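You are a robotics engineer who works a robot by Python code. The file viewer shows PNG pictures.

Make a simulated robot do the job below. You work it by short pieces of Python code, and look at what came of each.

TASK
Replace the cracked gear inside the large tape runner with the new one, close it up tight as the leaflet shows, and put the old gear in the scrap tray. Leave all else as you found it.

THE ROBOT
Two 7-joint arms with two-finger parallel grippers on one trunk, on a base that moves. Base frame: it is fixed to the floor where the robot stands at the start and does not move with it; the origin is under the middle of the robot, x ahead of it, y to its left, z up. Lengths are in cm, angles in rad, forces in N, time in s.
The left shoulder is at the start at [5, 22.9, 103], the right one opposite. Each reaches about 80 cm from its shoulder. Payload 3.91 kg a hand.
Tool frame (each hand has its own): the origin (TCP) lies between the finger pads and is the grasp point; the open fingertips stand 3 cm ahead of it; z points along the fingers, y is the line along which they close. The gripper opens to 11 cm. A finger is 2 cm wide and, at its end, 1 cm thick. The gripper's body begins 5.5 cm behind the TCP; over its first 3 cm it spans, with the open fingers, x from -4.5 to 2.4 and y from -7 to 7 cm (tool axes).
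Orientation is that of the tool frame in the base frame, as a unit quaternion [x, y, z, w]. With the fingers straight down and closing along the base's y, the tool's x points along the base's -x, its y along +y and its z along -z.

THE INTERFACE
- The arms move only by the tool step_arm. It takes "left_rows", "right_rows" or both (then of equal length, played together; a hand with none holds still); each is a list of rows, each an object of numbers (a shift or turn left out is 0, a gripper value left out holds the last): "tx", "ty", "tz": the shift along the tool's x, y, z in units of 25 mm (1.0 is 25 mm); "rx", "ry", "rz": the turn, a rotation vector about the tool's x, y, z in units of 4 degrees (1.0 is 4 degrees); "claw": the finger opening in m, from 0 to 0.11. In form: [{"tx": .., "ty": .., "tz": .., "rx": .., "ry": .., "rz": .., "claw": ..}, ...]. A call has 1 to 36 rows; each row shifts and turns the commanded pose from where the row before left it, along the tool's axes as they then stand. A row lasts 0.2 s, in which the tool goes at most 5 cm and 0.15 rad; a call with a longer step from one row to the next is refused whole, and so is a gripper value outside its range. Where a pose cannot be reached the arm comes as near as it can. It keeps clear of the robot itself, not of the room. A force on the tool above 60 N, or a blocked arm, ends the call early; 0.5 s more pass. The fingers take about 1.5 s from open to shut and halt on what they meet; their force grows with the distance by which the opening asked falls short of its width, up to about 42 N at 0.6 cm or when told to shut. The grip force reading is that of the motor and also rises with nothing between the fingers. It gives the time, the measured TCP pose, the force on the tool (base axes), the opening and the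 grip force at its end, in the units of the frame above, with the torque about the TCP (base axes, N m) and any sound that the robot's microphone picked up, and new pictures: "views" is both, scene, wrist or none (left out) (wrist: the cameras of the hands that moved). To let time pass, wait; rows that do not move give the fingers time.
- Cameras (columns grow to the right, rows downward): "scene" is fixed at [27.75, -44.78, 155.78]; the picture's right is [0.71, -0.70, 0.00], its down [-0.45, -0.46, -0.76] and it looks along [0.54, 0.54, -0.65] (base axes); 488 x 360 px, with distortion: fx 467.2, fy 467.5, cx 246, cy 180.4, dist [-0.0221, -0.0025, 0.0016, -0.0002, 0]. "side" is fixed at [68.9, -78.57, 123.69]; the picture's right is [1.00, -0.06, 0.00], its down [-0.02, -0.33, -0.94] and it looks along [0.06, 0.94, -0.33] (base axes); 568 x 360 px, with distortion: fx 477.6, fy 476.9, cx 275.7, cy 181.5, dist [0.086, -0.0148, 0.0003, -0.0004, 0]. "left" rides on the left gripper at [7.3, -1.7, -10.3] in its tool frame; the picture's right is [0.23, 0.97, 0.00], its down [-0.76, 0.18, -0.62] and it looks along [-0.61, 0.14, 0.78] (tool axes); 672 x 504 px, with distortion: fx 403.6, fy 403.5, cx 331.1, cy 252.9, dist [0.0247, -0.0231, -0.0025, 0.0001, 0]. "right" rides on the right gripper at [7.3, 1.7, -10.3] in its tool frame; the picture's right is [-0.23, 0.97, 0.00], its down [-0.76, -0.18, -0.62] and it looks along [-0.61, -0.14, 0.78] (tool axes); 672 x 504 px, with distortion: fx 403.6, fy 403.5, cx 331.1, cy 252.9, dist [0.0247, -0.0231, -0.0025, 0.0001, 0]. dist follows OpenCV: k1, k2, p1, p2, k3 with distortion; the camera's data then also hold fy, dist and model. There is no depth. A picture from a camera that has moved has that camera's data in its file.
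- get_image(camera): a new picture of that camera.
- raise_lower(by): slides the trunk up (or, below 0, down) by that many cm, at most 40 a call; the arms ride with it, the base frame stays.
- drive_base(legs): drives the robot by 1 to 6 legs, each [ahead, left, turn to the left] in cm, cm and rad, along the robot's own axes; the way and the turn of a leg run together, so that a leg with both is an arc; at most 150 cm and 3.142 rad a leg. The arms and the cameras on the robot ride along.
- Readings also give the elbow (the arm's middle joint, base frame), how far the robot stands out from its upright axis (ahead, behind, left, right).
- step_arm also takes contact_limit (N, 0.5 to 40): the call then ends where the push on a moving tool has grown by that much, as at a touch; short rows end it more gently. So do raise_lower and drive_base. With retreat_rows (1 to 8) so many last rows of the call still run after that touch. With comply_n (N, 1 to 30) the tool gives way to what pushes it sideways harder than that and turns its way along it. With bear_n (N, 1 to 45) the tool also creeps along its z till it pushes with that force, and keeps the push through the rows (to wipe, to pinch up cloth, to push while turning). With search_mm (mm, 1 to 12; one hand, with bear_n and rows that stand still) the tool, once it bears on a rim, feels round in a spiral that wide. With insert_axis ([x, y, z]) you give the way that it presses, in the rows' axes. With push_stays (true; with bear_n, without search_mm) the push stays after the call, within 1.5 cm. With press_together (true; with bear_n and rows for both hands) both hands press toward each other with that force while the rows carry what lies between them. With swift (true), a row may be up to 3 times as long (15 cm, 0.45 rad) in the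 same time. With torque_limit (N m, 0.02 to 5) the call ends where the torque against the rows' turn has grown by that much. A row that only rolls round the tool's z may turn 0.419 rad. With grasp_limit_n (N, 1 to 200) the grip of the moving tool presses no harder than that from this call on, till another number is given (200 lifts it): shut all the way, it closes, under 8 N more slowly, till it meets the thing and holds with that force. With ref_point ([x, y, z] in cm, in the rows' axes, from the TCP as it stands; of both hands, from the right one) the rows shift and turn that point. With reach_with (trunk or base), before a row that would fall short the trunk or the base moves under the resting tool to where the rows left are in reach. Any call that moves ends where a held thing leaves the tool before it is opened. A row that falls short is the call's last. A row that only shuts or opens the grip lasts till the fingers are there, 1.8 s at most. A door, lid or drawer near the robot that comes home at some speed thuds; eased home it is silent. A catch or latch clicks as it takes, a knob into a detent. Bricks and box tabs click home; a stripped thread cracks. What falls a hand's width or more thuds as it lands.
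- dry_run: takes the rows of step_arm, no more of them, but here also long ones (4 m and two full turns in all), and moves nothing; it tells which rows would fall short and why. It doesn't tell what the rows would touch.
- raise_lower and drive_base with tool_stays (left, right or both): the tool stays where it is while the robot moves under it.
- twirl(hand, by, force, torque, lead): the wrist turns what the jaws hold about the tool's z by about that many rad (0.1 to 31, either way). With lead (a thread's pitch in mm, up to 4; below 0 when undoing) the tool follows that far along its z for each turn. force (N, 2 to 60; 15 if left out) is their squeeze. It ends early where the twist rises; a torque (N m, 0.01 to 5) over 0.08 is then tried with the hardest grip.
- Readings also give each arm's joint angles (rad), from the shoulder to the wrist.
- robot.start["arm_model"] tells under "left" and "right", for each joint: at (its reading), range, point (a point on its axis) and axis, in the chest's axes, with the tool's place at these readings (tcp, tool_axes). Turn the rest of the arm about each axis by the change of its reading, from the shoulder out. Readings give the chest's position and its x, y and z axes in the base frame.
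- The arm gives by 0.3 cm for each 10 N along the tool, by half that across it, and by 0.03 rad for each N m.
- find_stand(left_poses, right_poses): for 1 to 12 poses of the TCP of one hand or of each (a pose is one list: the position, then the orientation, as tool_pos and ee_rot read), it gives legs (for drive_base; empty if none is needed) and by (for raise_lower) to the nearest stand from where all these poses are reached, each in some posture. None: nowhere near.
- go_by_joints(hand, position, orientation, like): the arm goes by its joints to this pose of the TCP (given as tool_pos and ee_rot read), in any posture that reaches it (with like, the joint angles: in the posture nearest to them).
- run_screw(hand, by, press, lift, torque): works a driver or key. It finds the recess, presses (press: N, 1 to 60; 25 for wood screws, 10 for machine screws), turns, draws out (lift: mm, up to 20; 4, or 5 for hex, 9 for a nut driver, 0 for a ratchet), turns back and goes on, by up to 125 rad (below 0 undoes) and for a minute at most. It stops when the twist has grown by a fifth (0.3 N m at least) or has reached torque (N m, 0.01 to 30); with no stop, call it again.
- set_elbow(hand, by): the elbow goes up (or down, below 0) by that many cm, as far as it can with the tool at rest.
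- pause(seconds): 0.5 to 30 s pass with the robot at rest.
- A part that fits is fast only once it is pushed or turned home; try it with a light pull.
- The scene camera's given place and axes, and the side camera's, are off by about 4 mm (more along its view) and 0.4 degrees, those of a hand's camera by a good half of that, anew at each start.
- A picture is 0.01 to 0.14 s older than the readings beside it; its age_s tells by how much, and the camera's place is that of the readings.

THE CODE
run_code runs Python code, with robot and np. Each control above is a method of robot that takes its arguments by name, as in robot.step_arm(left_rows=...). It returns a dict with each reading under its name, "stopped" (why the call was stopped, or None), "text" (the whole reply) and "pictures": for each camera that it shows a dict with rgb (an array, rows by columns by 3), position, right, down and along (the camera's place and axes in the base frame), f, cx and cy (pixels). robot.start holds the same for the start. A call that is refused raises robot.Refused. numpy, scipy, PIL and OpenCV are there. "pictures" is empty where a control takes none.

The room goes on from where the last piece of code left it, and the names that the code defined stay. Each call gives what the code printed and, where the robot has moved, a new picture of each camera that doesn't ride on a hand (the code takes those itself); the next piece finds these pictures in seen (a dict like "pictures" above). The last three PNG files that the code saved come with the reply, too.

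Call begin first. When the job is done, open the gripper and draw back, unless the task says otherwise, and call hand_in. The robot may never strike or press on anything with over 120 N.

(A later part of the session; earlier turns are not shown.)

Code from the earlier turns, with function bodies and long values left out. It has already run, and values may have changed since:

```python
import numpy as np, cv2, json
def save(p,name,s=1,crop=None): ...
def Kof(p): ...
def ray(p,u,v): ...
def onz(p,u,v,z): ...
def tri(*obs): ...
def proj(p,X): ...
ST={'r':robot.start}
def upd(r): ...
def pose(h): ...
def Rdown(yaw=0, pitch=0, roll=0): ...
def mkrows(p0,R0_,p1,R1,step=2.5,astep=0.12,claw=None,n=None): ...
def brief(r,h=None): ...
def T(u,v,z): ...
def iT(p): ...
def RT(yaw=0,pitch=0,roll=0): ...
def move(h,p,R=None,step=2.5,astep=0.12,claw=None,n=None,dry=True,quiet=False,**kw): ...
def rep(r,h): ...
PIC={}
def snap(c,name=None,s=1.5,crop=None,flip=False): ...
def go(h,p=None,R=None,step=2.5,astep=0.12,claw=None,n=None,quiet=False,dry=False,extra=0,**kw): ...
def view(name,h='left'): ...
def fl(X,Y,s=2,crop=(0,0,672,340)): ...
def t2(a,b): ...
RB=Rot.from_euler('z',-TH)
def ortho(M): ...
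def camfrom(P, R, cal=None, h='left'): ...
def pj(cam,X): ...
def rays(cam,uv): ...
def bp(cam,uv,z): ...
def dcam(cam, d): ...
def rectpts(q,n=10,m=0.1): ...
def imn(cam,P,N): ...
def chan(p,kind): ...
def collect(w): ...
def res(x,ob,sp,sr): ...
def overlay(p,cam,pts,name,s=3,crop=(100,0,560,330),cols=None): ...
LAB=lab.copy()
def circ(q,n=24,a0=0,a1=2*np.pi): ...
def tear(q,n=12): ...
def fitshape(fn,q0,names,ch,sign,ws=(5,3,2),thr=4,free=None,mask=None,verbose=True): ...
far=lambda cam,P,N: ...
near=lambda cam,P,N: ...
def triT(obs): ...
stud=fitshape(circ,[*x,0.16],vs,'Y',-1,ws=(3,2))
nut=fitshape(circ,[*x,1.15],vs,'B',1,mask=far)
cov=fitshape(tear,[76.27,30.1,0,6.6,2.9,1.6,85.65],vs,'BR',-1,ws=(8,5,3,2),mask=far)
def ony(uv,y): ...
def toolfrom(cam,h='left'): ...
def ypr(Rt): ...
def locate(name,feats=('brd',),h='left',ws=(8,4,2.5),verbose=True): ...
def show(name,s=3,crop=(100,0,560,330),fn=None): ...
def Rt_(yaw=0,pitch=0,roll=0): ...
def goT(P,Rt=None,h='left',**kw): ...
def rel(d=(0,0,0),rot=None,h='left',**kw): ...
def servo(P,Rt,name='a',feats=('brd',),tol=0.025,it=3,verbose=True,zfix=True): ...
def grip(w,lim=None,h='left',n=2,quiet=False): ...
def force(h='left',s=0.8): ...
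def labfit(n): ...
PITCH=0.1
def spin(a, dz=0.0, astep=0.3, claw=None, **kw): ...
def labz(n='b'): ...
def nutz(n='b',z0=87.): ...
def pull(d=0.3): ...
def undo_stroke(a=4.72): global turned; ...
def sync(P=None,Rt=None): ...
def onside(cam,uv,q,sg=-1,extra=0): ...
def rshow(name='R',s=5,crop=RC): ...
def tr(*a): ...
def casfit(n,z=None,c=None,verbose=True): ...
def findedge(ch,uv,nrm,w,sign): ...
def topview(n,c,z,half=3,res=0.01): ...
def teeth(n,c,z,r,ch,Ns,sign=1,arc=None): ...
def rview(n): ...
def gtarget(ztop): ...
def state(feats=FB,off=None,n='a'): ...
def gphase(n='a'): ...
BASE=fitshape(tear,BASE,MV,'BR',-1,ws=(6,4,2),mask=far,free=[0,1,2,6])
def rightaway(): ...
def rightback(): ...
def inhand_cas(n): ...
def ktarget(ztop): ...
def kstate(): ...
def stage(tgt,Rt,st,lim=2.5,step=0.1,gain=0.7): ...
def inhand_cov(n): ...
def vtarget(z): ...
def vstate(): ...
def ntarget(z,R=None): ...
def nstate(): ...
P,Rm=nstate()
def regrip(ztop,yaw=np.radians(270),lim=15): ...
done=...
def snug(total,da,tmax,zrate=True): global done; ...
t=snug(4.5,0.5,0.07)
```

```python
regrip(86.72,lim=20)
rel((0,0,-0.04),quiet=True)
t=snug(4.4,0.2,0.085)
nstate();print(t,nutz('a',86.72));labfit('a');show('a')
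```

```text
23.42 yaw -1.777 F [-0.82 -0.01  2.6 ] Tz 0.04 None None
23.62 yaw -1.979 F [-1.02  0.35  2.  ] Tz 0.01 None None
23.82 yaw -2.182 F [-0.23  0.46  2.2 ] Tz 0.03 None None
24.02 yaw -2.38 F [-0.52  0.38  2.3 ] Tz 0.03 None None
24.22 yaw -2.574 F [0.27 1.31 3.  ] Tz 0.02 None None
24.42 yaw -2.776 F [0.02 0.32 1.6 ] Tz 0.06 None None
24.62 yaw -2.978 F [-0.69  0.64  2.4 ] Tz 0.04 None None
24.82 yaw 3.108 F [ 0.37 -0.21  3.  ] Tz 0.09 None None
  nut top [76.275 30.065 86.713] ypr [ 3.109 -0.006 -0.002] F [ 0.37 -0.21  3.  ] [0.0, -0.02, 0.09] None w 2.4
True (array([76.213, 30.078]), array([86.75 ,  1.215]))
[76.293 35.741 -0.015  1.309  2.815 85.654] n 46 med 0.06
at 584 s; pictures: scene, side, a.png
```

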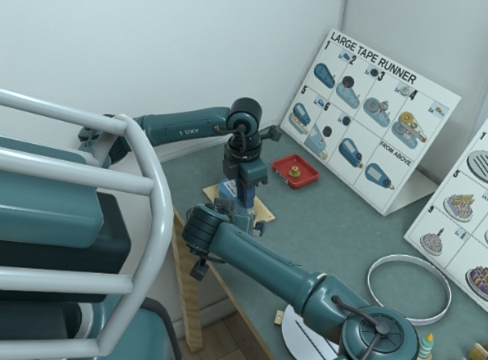

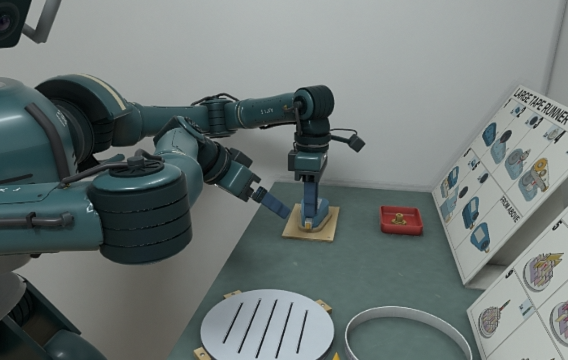

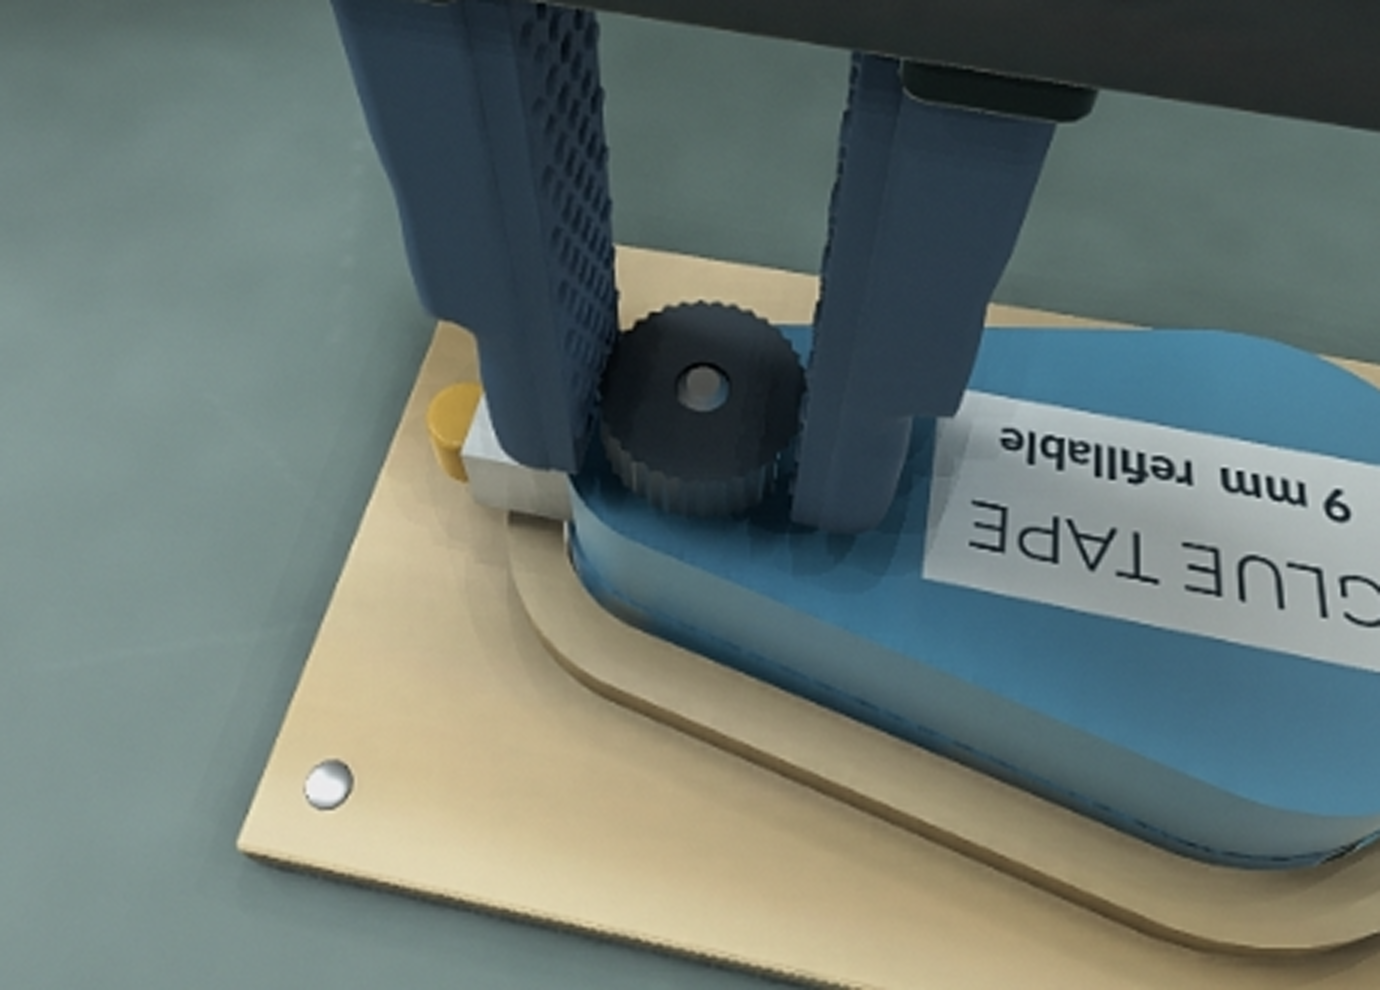

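```python
def tz(n=6):
    v=[];snd=[]
    for i in range(n):
        v.append(force(s=0.5)[1][2])
        if ST['r'].get('sound'): snd.append(ST['r']['sound'])
    return round(float(np.mean(v)),3),snd
print(tz())
for k in range(12):
    r=spin(-0.1,0,astep=0.035,torque_limit=0.12);done+=0.1
    t,snd=tz()
    print(round(done,2),'Tz',t,snd,[l for l in r['text'].split('\n') if 'sound' in l or 'heard' in l],iT(ST['r']['left_force']),ST['r']['left_width'])
    if r['stopped'] or t>=0.125: break
nstate();print(nutz('a',86.72));labfit('a');show('a')
```

```text
(0.037, [])
24.92 Tz 0.043 [] [] [-0.47 -0.95  0.  ] 2.38
25.02 Tz 0.062 [] [] [ 0.78 -0.21  3.3 ] 2.35
25.12 Tz 0.057 [] [] [0.3  0.81 2.9 ] 2.35
25.22 Tz 0.053 [] [] [0.68 0.18 3.3 ] 2.35
stopped in row 3 (left hand): the torque grew by the amount asked; the commanded pose is now the measured one
25.32 Tz -0.028 [] [] [-0.28 -0.49 -0.5 ] 2.35
  nut top [76.317 30.063 86.694] ypr [ 2.668 -0.005 -0.003] F [-0.28 -0.49 -0.5 ] [0.01, 0.01, -0.01] None w 2.35
(array([76.217, 30.124]), array([86.724,  1.235]))
[76.233 35.791 -0.002  1.309  2.815 85.656] n 36 med 0.05
at 607 s; pictures: scene, side, a.png
```

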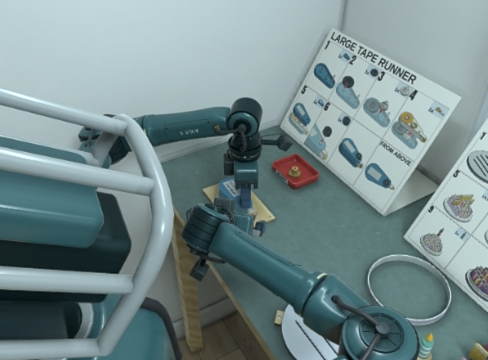

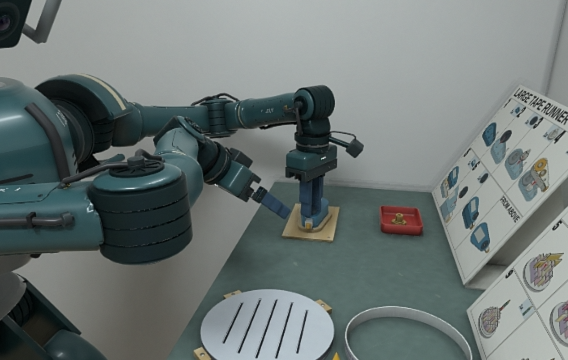

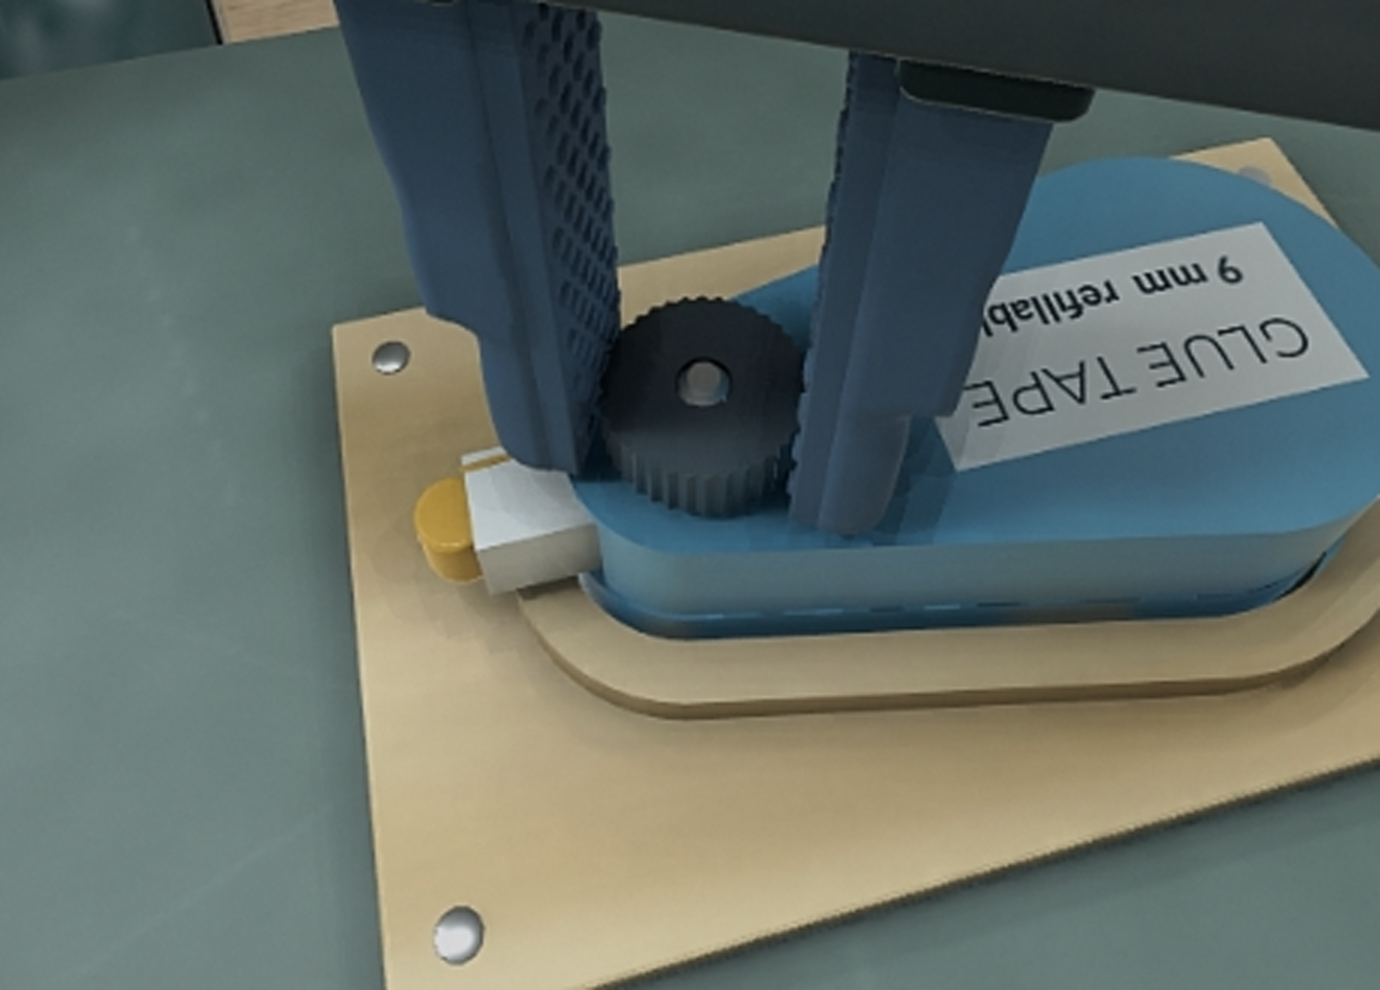

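```python
print(ST['r']['text'][-420:])
for k in range(14):
    r=spin(-0.012,0,astep=0.006)
    t,snd=tz(4)
    view('a');P,Rm=locate('a',verbose=False)
    q=fitshape(lambda q:rectpts(q,12),LAB,['a'],'R',-1,ws=(7,3),free=[0,1,2,5],thr=12,verbose=False)
    print(k,'Tz',t,snd,'yaw',ypr(Rm)[0].round(4),'runner',q[2].round(4),'rel',(ypr(Rm)[0]-q[2]).round(4),iT(ST['r']['left_force']),ST['r']['left_width'])
    if r['stopped'] or t>=0.14: break
show('a')
```

```text
torque: [0.0, -0.03, 0.0]
right_width: 11.0
right_grasp_force: 0.0
right_joint angles: [1.625, -0.145, -1.585, 1.772, -2.321, 1.183, -1.885]
right_elbow: [58.98, -35.41, 105.58]
trunk travel left (down, up): [-26.0, 24.3]
robot x, y, heading: [29.37, -10.63, -0.263]
stands out: [55.2, 29.5, 56.0, 29.5]
chest position: [29.03, -10.38, 104.09]
chest axes: [[0.9655, -0.2602, 0.0], [0.2602, 0.9655, 0.0], [0.0, 0.0, 1.0]]
0 Tz 0.015 [] yaw 2.6588 runner -0.011 rel 2.6698 [-0.17  0.26 -0.1 ] 2.35
1 Tz 0.068 [] yaw 2.6463 runner -0.0182 rel 2.6645 [-0.21 -0.37  0.9 ] 2.35
2 Tz 0.062 [] yaw 2.6357 runner -0.0186 rel 2.6543 [-0.24  0.14 -0.4 ] 2.35
3 Tz 0.09 [] yaw 2.6229 runner -0.0197 rel 2.6426 [ 0.03 -0.51  0.5 ] 2.35
4 Tz 0.068 [] yaw 2.6133 runner -0.0206 rel 2.6338 [-0.2   0.36  0.3 ] 2.35
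5 Tz 0.085 [] yaw 2.5988 runner -0.0211 rel 2.6199 [-0.19 -0.46 -0.4 ] 2.35
6 Tz 0.055 [] yaw 2.5877 runner -0.0213 rel 2.6089 [-0.05  0.19  2.7 ] 2.35
7 Tz 0.07 [] yaw 2.5777 runner -0.0219 rel 2.5996 [1.28 0.24 2.9 ] 2.35
8 Tz 0.08 [] yaw 2.5642 runner -0.0224 rel 2.5866 [ 0.4   0.83 -0.3 ] 2.35
9 Tz 0.073 [] yaw 2.5532 runner -0.0231 rel 2.5763 [ 0.23 -0.46  0.9 ] 2.35
10 Tz 0.072 [] yaw 2.5431 runner -0.0236 rel 2.5667 [-0.15 -0.97 -0.6 ] 2.35
11 Tz 0.095 [] yaw 2.5288 runner -0.024 rel 2.5528 [ 0.14 -1.31 -0.4 ] 2.35
12 Tz 0.085 [] yaw 2.5186 runner -0.0247 rel 2.5433 [ 0.17 -0.26  0.9 ] 2.35
13 Tz 0.1 [] yaw 2.5045 runner -0.0254 rel 2.5299 [-0.13 -0.66 -0.8 ] 2.35
at 645 s; pictures: scene, side, a.png
```

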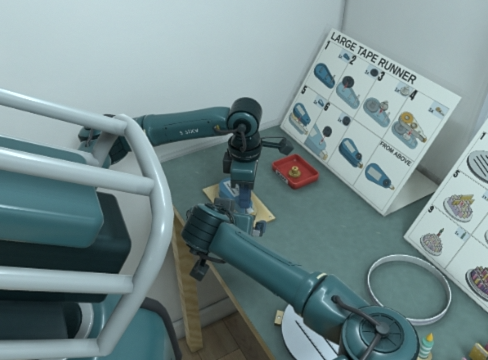

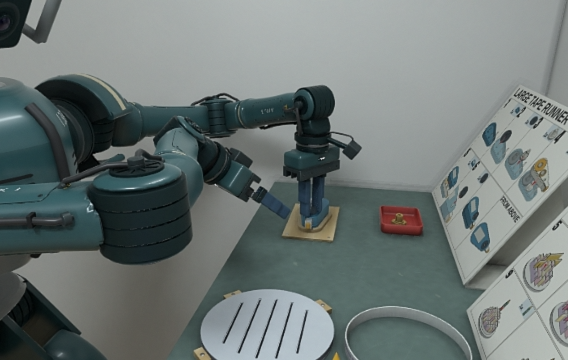

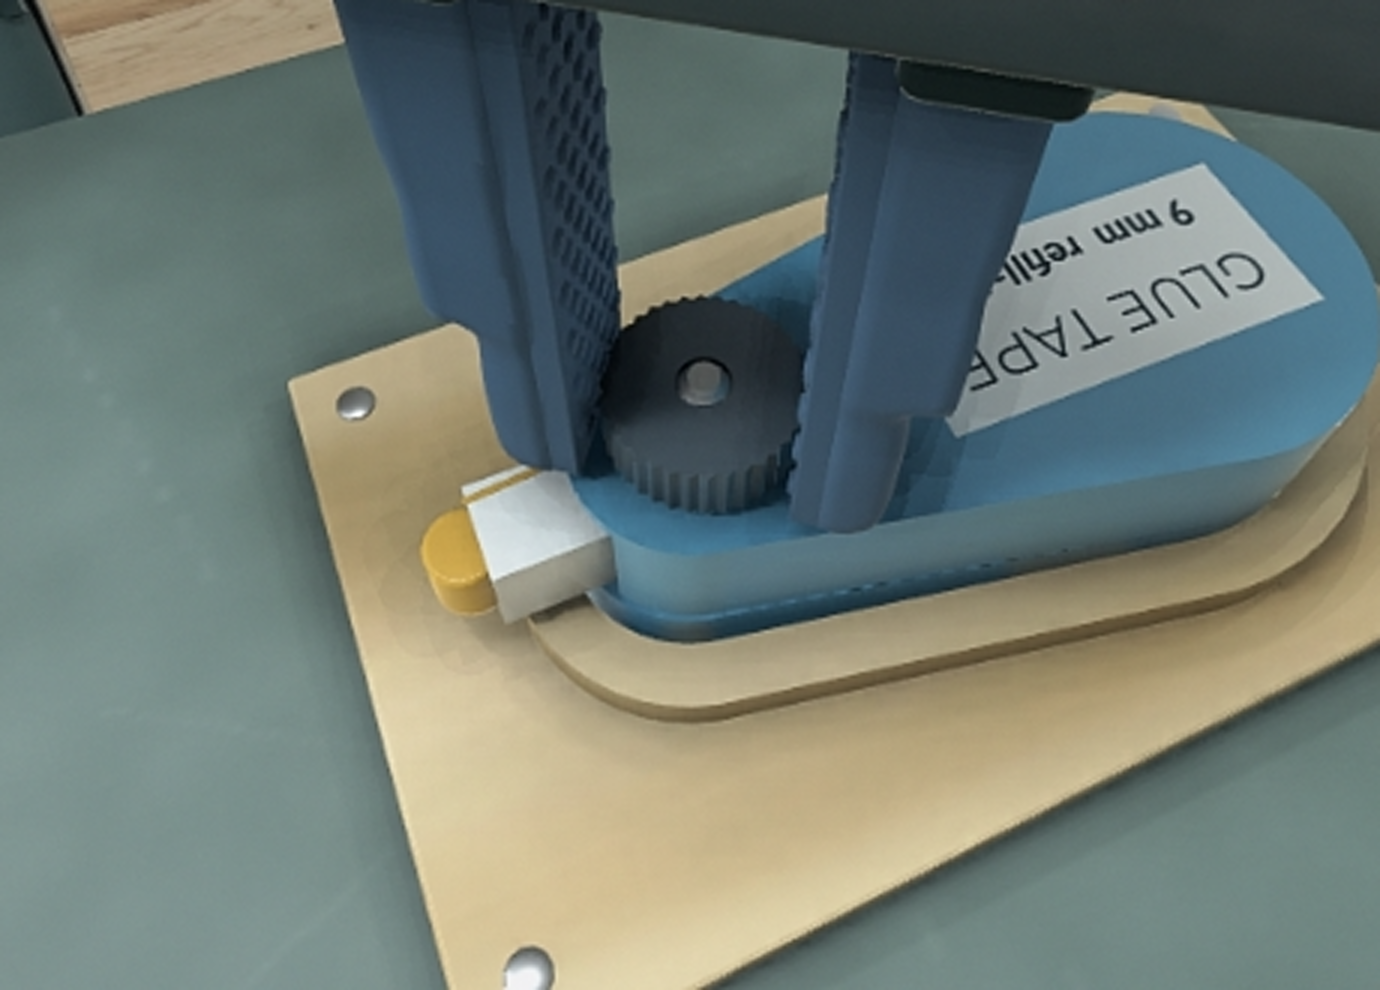

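```python
hist=[]
for k in range(22):
    r=spin(-0.03,0,astep=0.01)
    t,snd=tz(4);hist.append(t)
    print(k,'Tz',t,snd,'yaw',ypr(RB*pose('left')[1])[0].round(3),iT(ST['r']['left_force']),ST['r']['left_width'])
    if r['stopped'] or snd or t>=0.15 or (len(hist)>1 and np.mean(hist[-2:])>=0.12): break
nstate();print(nutz('a',86.72));labfit('a');show('a')
```

```text
0 Tz 0.083 [] yaw 2.479 [-0.05  0.19 -0.6 ] 2.35
1 Tz 0.075 [] yaw 2.443 [0.41 0.01 1.6 ] 2.35
2 Tz 0.098 [] yaw 2.414 [ 0.08 -0.7   0.1 ] 2.35
3 Tz 0.08 [] yaw 2.39 [-0.35 -0.61  0.7 ] 2.35
4 Tz 0.065 [] yaw 2.355 [ 0.24 -2.42 -0.2 ] 2.35
5 Tz 0.092 [] yaw 2.327 [-0.21 -0.78 -0.1 ] 2.35
6 Tz 0.08 [] yaw 2.298 [ 0.03 -0.1   0.6 ] 2.35
7 Tz 0.095 [] yaw 2.268 [0.82 0.01 2.2 ] 2.35
8 Tz 0.092 [] yaw 2.236 [ 0.64 -0.45  2.9 ] 2.35
9 Tz 0.085 [] yaw 2.21 [-1.04  0.03 -0.4 ] 2.35
10 Tz 0.095 [] yaw 2.178 [-0.44  0.09 -0.1 ] 2.35
11 Tz 0.098 [] yaw 2.147 [-0.49 -2.41 -0.3 ] 2.35
12 Tz 0.117 [] yaw 2.117 [-1.9  -2.17  0.6 ] 2.35
13 Tz 0.105 [] yaw 2.089 [-0.71 -2.37  0.2 ] 2.35
14 Tz 0.11 [] yaw 2.055 [-0.26 -0.17 -0.3 ] 2.35
15 Tz 0.11 [] yaw 2.027 [ 0.81 -0.71 -0.1 ] 2.35
16 Tz 0.11 [] yaw 1.997 [-0.83 -2.29  0.2 ] 2.35
17 Tz 0.118 [] yaw 1.967 [-1.19 -2.91  0.6 ] 2.35
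18 Tz 0.125 [] yaw 1.938 [-0.09 -1.99  0.5 ] 2.35
  nut top [76.264 30.038 86.699] ypr [ 1.941 -0.003 -0.001] F [-0.09 -1.99  0.5 ] [-0.06, 0.05, 0.08] None w 2.35
(array([76.219, 30.181]), array([86.711,  1.227]))
[80.103 29.299 -0.007  1.309  2.815 95.253] n 2 med 0.0
at 698 s; pictures: scene, side, a.png
```

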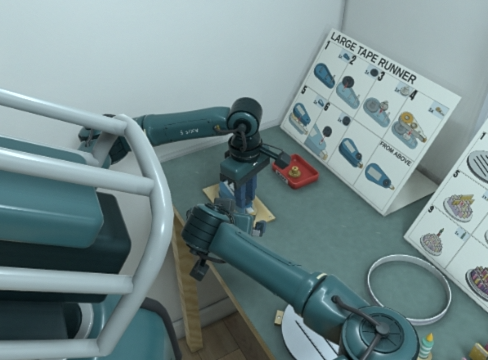

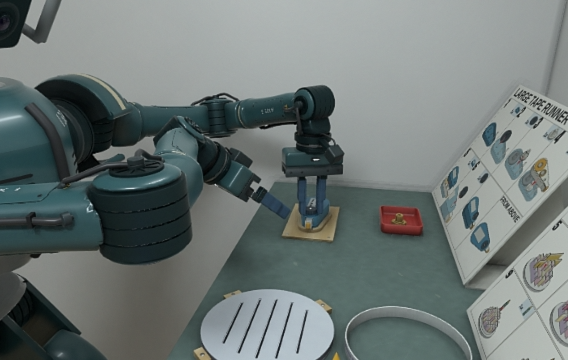

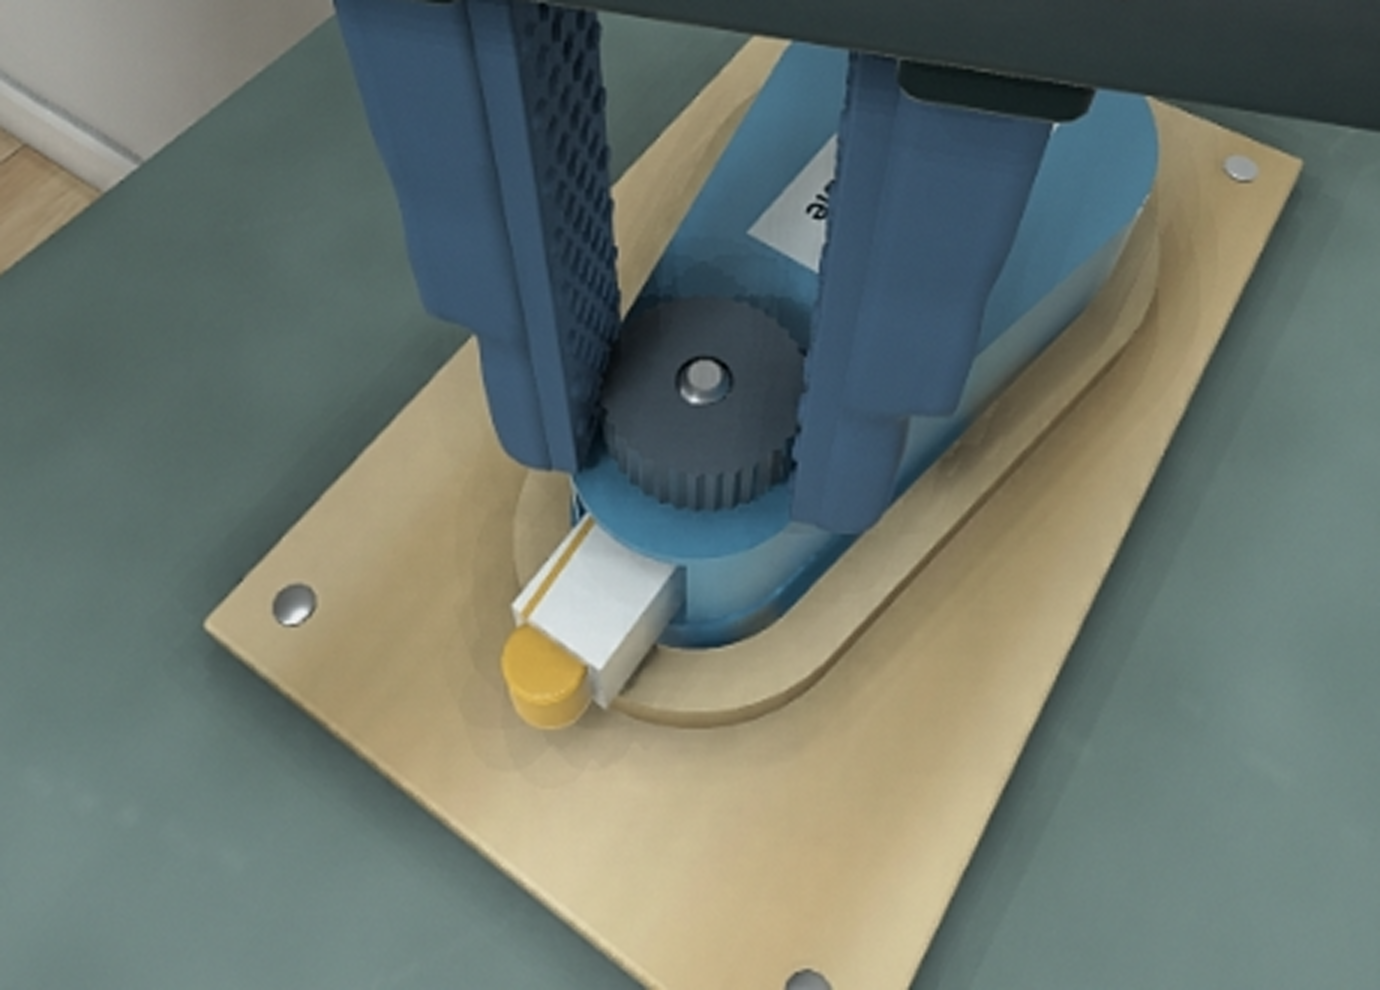

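```python
grip(0.036)
view('a');sync(*locate('a'))
rel((0,0,4),step=0.7,quiet=True)
view('R1','right');show('R1',6,(240,90,480,240))
rightaway()
goT([76.25,33,93],Rt_(np.pi/2),claw=0.11,quiet=True,dry=True);view('f0');locate('f0')
goT([76.25,33,93],Rt_(np.pi),quiet=True,dry=True);view('f1');locate('f1')
goT([76.25,33,93],Rt_(np.pi/4),quiet=True,dry=True)
goT([77,34,92.5],Rt_(0),quiet=True,dry=True);view('f2');locate('f2')
goT([74.5,33.5,93],Rt_(0,0.35),quiet=True,dry=True);view('f3');locate('f3');show('f3')
FV=['f0','f1','f2','f3']
print('label');fitshape(lambda q:rectpts(q,12),LAB,FV,'R',-1,ws=(7,3),free=[0,1,2,5],thr=12);print(LAB.round(3))
print('stud');s_=fitshape(circ,stud,FV,'Y',-1,ws=(4,2));print(stud.round(3))
print('nut');fitshape(circ,[s_[0],s_[1],86.71,1.24],FV,'B',1,mask=far);print(nut.round(3))
print(iT(ST['r']['left_elbow']))
```

```text
left uvz [76.32 30.18 88.58] ypr [ 1.93  -0.003 -0.006] F [ 0.23 -0.46  0.3 ] T [0.02, 0.01, 0.01] w 3.57 g 0.0 elb [ 52.09  46.66 100.43] {'t': 699.2, "left joints allow a turn about the tool's z of": [2.443, -3.491]}
a tool [76.329 30.14  88.687] ypr [ 1.932  -0.004  -0.0023] d [ 0.011 -0.037  0.107 -0.002  0.003  0.002] n [69] med 0.07
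f0 tool [76.192 32.895 93.159] ypr [1.5732 0.0034 0.0013] d [ 0.022  0.003 -0.011 -0.001 -0.001  0.001] n [72] med 0.04
f1 tool [76.176 33.018 93.179] ypr [-3.1383 -0.0002 -0.0005] d [-0.039  0.022  0.029  0.     0.002 -0.   ] n [87] med 0.05
f2 tool [76.883 33.855 92.578] ypr [-0.0001  0.0021  0.0032] d [-0.055 -0.071  0.108 -0.001  0.001  0.001] n [79] med 0.06
f3 tool [74.355 33.407 93.08 ] ypr [0.007  0.3561 0.0044] d [-0.059 -0.049  0.08   0.001 -0.002  0.001] n [57] med 0.05
label
[76.416 35.802 -0.032  1.309  2.815 85.663] n 192 med 0.07
[76.259 35.734  0.003  1.309  2.815 85.67 ]
stud
[76.231 30.142 86.861  0.197] n 96 med 0.14
[76.278 30.117 86.867  0.198]
nut
[76.243 30.154 86.67   1.257] n 47 med 0.29
[76.28  30.117 86.707  1.24 ]
[ 44.47  50.07 102.13]
at 717 s; pictures: scene, side, R1.png, f3.png
```

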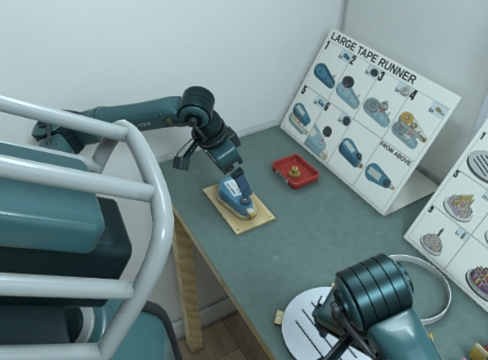

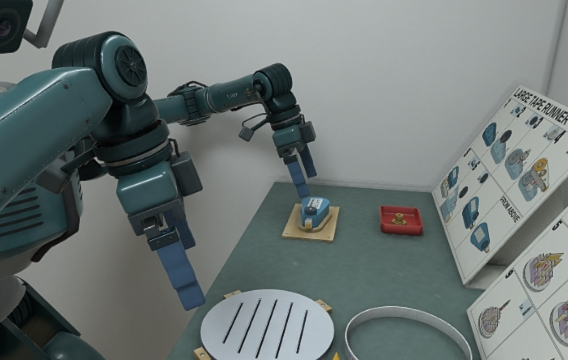

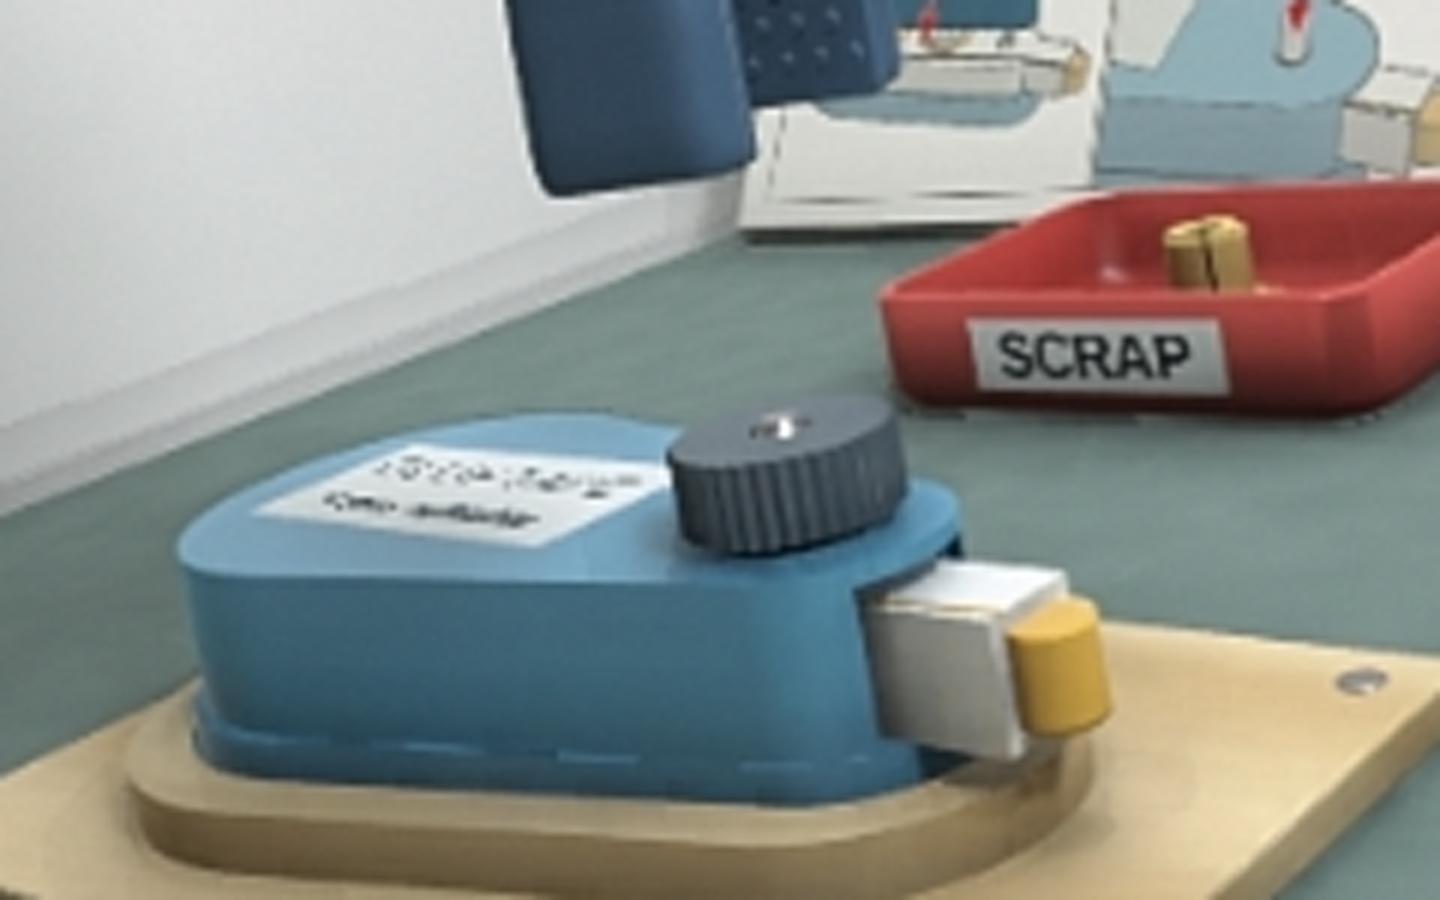

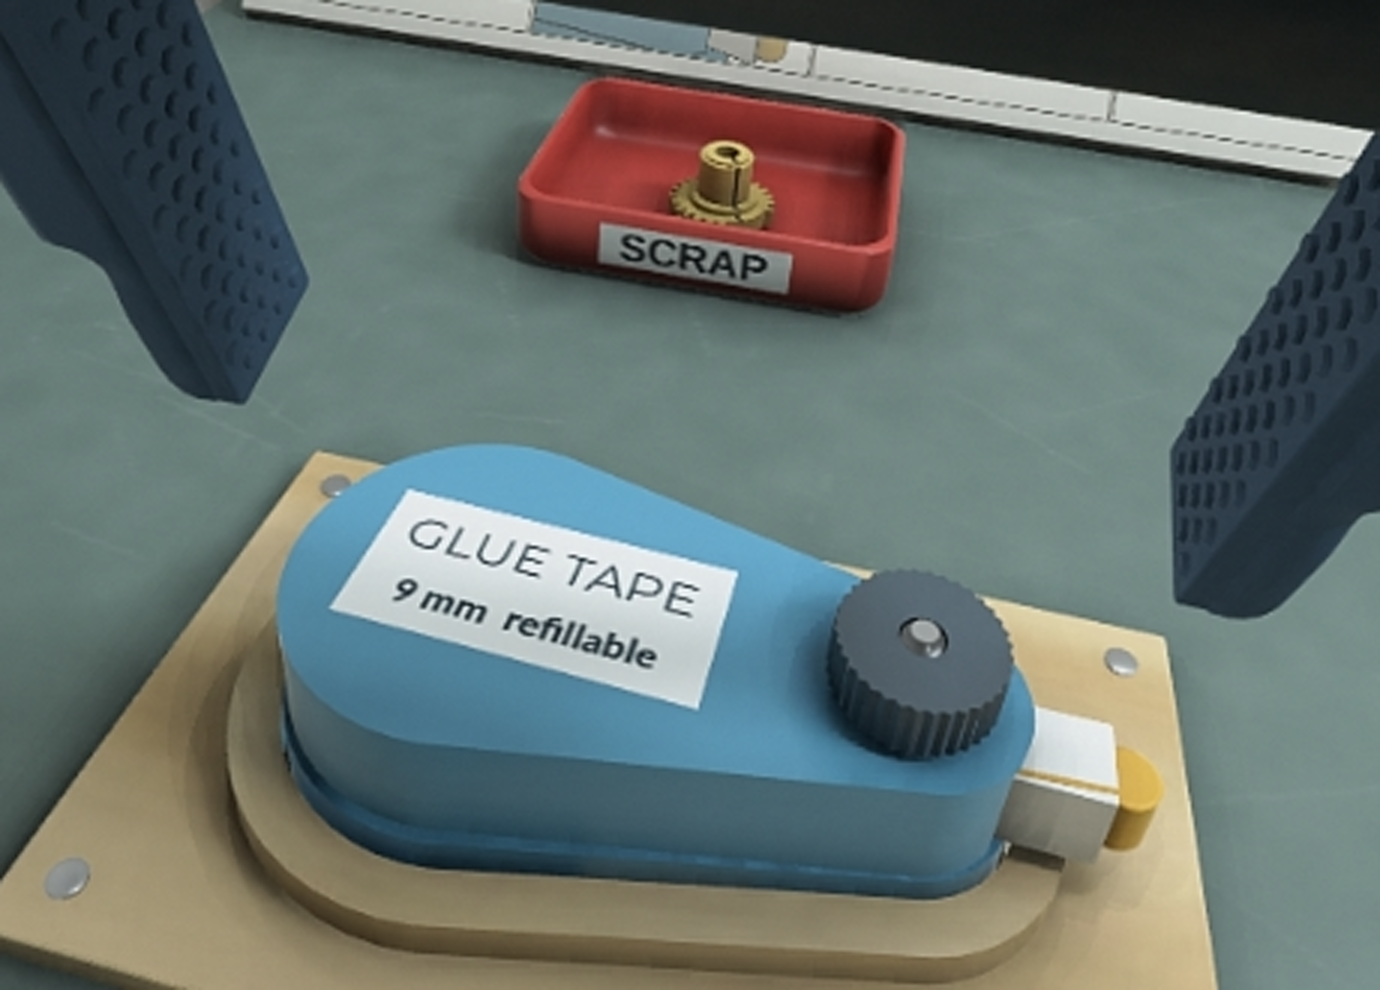

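```python
show('f3',8,(330,25,490,140),'z1')
goT([76.5,34,93],Rt_(0.3),quiet=True,dry=True)
goT([76.5,34.5,93],Rt_(np.pi/2),quiet=True,dry=True)
goT([76.5,34.5,92.5],Rt_(np.pi),quiet=True,dry=True)
goT([79.5,34.5,92.5],Rt_(np.pi,0.3),quiet=True,dry=True);view('f4');locate('f4');show('f4',4,(170,0,520,230),'z2')
COVN=fitshape(tear,[76.225,29.96,-0.032,*cov[3:]],FV,'BR',-1,ws=(5,3,2),mask=far,free=[0,1,2,6])
for a in (-0.012,):
    overlay(PIC['f3'],PIC['f3']['cam'],[tear([*COVN[:6],83.71],24)[0],tear([76.229,29.94,a,*BASE[3:]],24)[0]],'o.png',6,(220,10,490,170))
```

```text
f4 tool [79.437 34.459 92.655] ypr [-3.1401  0.3026 -0.0047] d [-0.006  0.027 -0.035 -0.     0.002  0.001] n [61] med 0.04
[76.226 29.984 -0.032  6.829  2.957  1.608 85.639] n 144 med 0.09
at 725 s; pictures: scene, side, z1.png, z2.png, o.png
```

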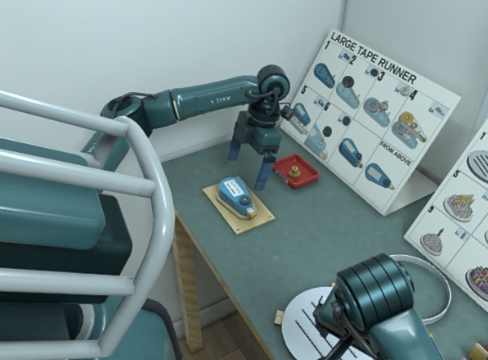

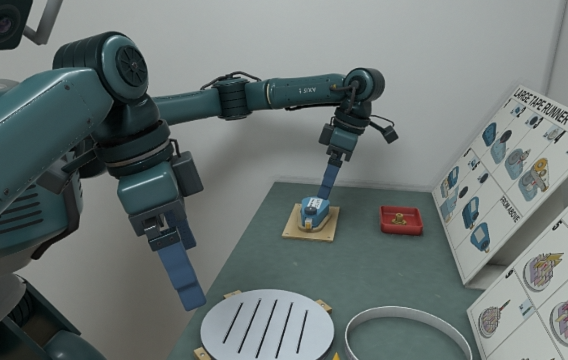

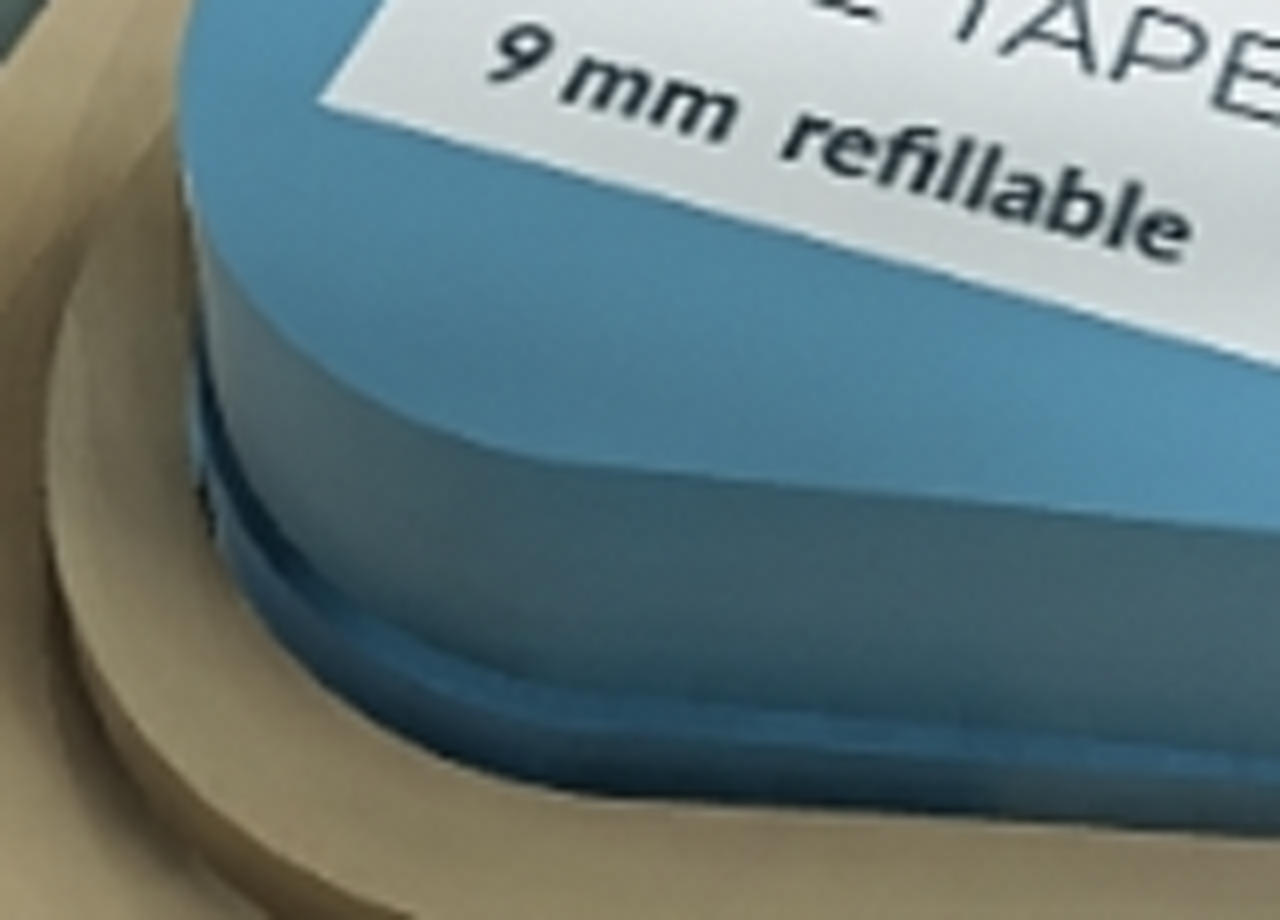

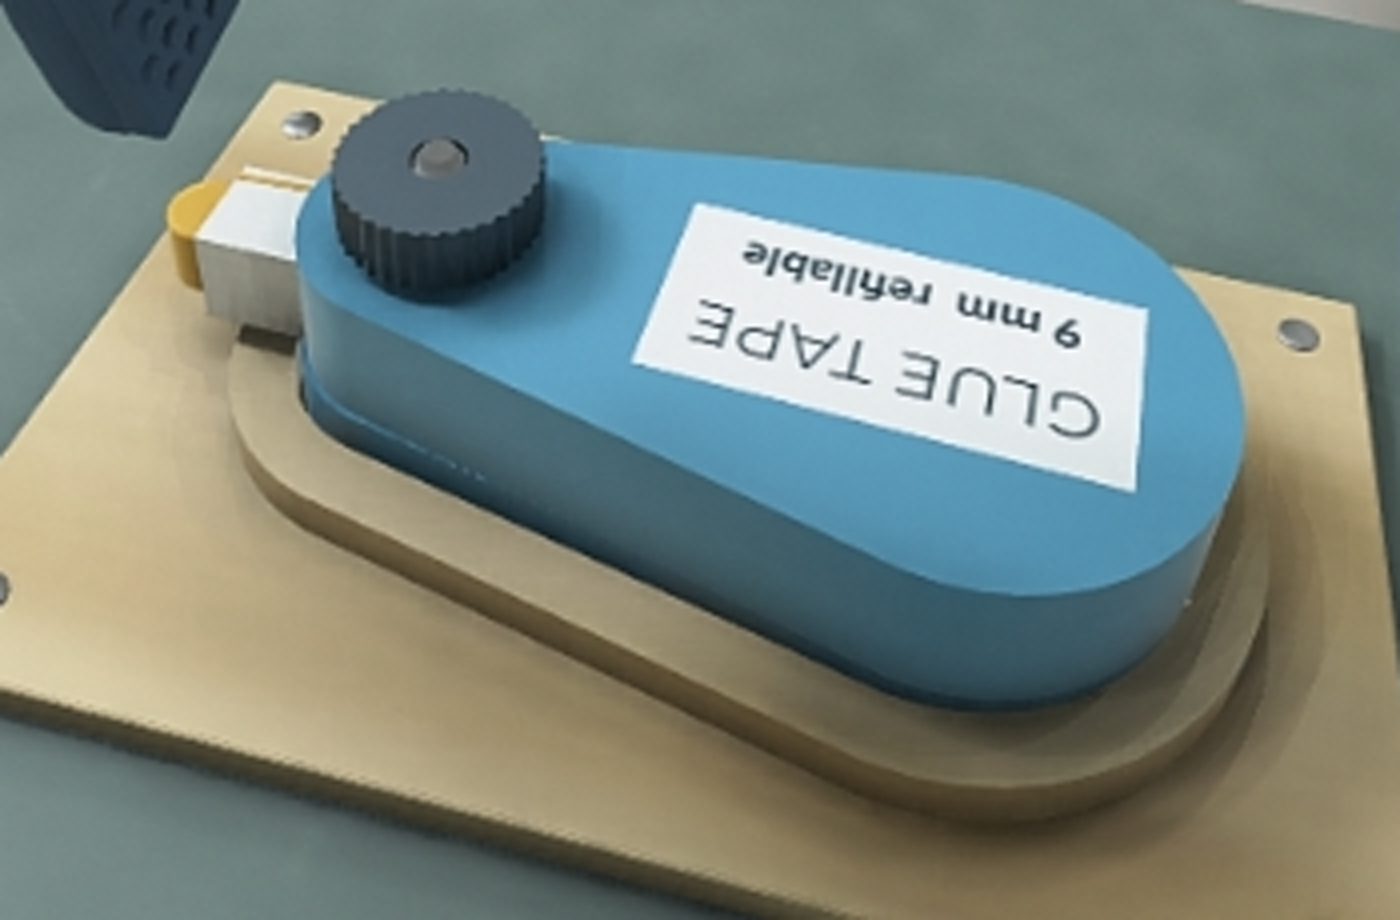

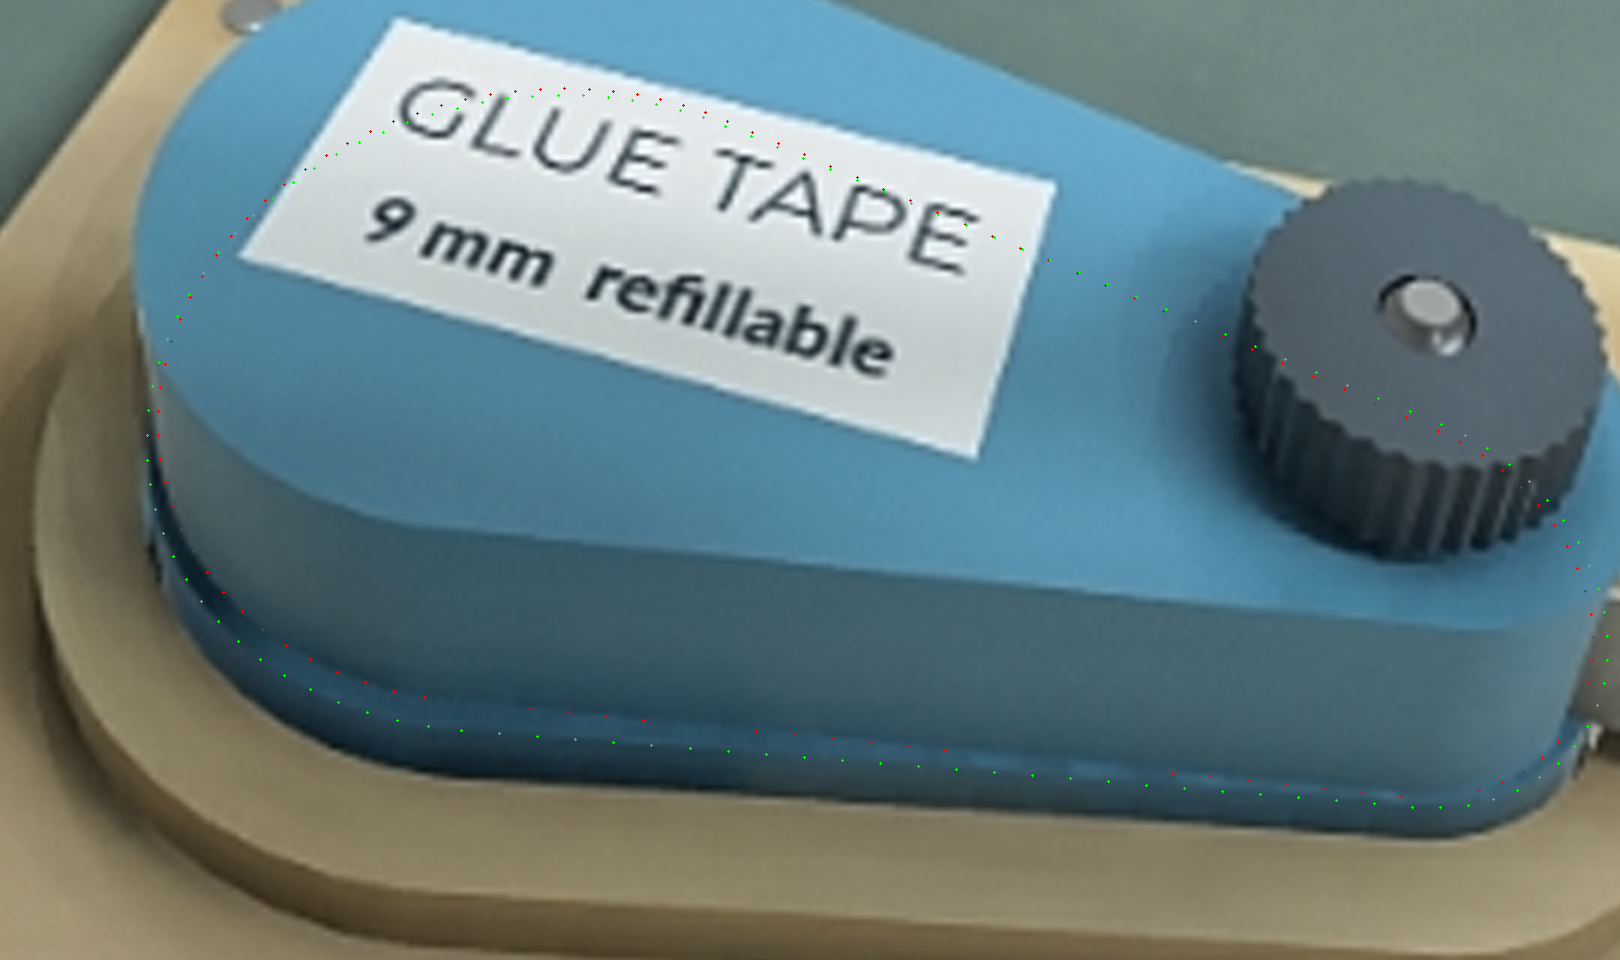

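```python
goT([76.44,36.6,93],Rt_(np.pi*0.8),quiet=True,dry=True,claw=0.075)
R0c=Rt_(np.pi/2-0.032)
goT([76.44,36.63,92],R0c,quiet=True,dry=True)
rightback()
goT([76.44,36.63,89.3],R0c,quiet=True,step=1)
servo([76.44,36.63,89.3],R0c,it=2,tol=0.04)
rel((0,0,-2.15),step=0.4,contact_limit=4)
grip(0,12)
def lstate():
    view('a');P,Rm=locate('a',verbose=False)
    q=fitshape(lambda q:rectpts(q,12),[76.35,35.78,-0.01,*LAB[3:]],['a'],'R',-1,ws=(9,5,3),free=[0,1,2,5],thr=12,verbose=False)
    F=force();print('  tool',P.round(3),'label',q[[0,1,2,5]].round(3),'F',F);return q
q=lstate()
for k in range(4):
    r=rel((-0.055,-0.012,0),(0,0,0.0125),n=3,quiet=True,contact_limit=6)
    q=lstate()
    if r['stopped'] or q[2]>0.015: break
view('R1','right');show('R1',6,(240,90,480,240));show('a')
```

```text
servo 1 tool [76.422 36.641 89.321] ypr [ 1.5357 -0.003   0.0037] err [ 0.018 -0.011 -0.021]
left uvz [76.34 36.69 87.14] ypr [ 1.536 -0.002  0.004] F [-0.23  0.46 -0.7 ] T [-0.02, 0.01, 0.01] w 7.47 g 0.1 elb [ 49.14  48.53 103.97] {'t': 736.4, "left joints allow a turn about the tool's z of": [1.745, -4.014]}
left uvz [76.32 36.55 87.26] ypr [ 1.537 -0.002  0.004] F [-0.18 -0.88  0.2 ] T [-0.01, -0.03, -0.02] w 5.89 g 8.4 elb [ 48.85  48.72 103.73] {'t': 738.4, "left joints allow a turn about the tool's z of": [1.745, -4.014]}
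  tool [76.386 36.604 87.215] label [76.342 35.787 -0.022 85.661] F (array([-0.16, -0.56, -0.4 ]), array([ 0.01, -0.05, -0.02]))
  tool [76.357 36.581 87.225] label [76.335 35.765 -0.007 85.666] F (array([1.6 , 0.22, 2.9 ]), array([ 0.02, -0.04,  0.01]))
  tool [76.329 36.584 87.238] label [76.325 35.767  0.    85.688] F (array([4.09, 1.72, 2.6 ]), array([ 0.08, -0.1 , -0.08]))
  tool [76.311 36.547 87.247] label [76.313 35.744  0.001 85.7  ] F (array([3.92, 0.43, 0.3 ]), array([ 0.03, -0.18, -0.19]))
  tool [76.328 36.516 87.242] label [76.315 35.763  0.002 85.676] F (array([3.77, 1.01, 3.1 ]), array([ 0.03, -0.12, -0.18]))
at 746 s; pictures: scene, side, R1.png, a.png
```

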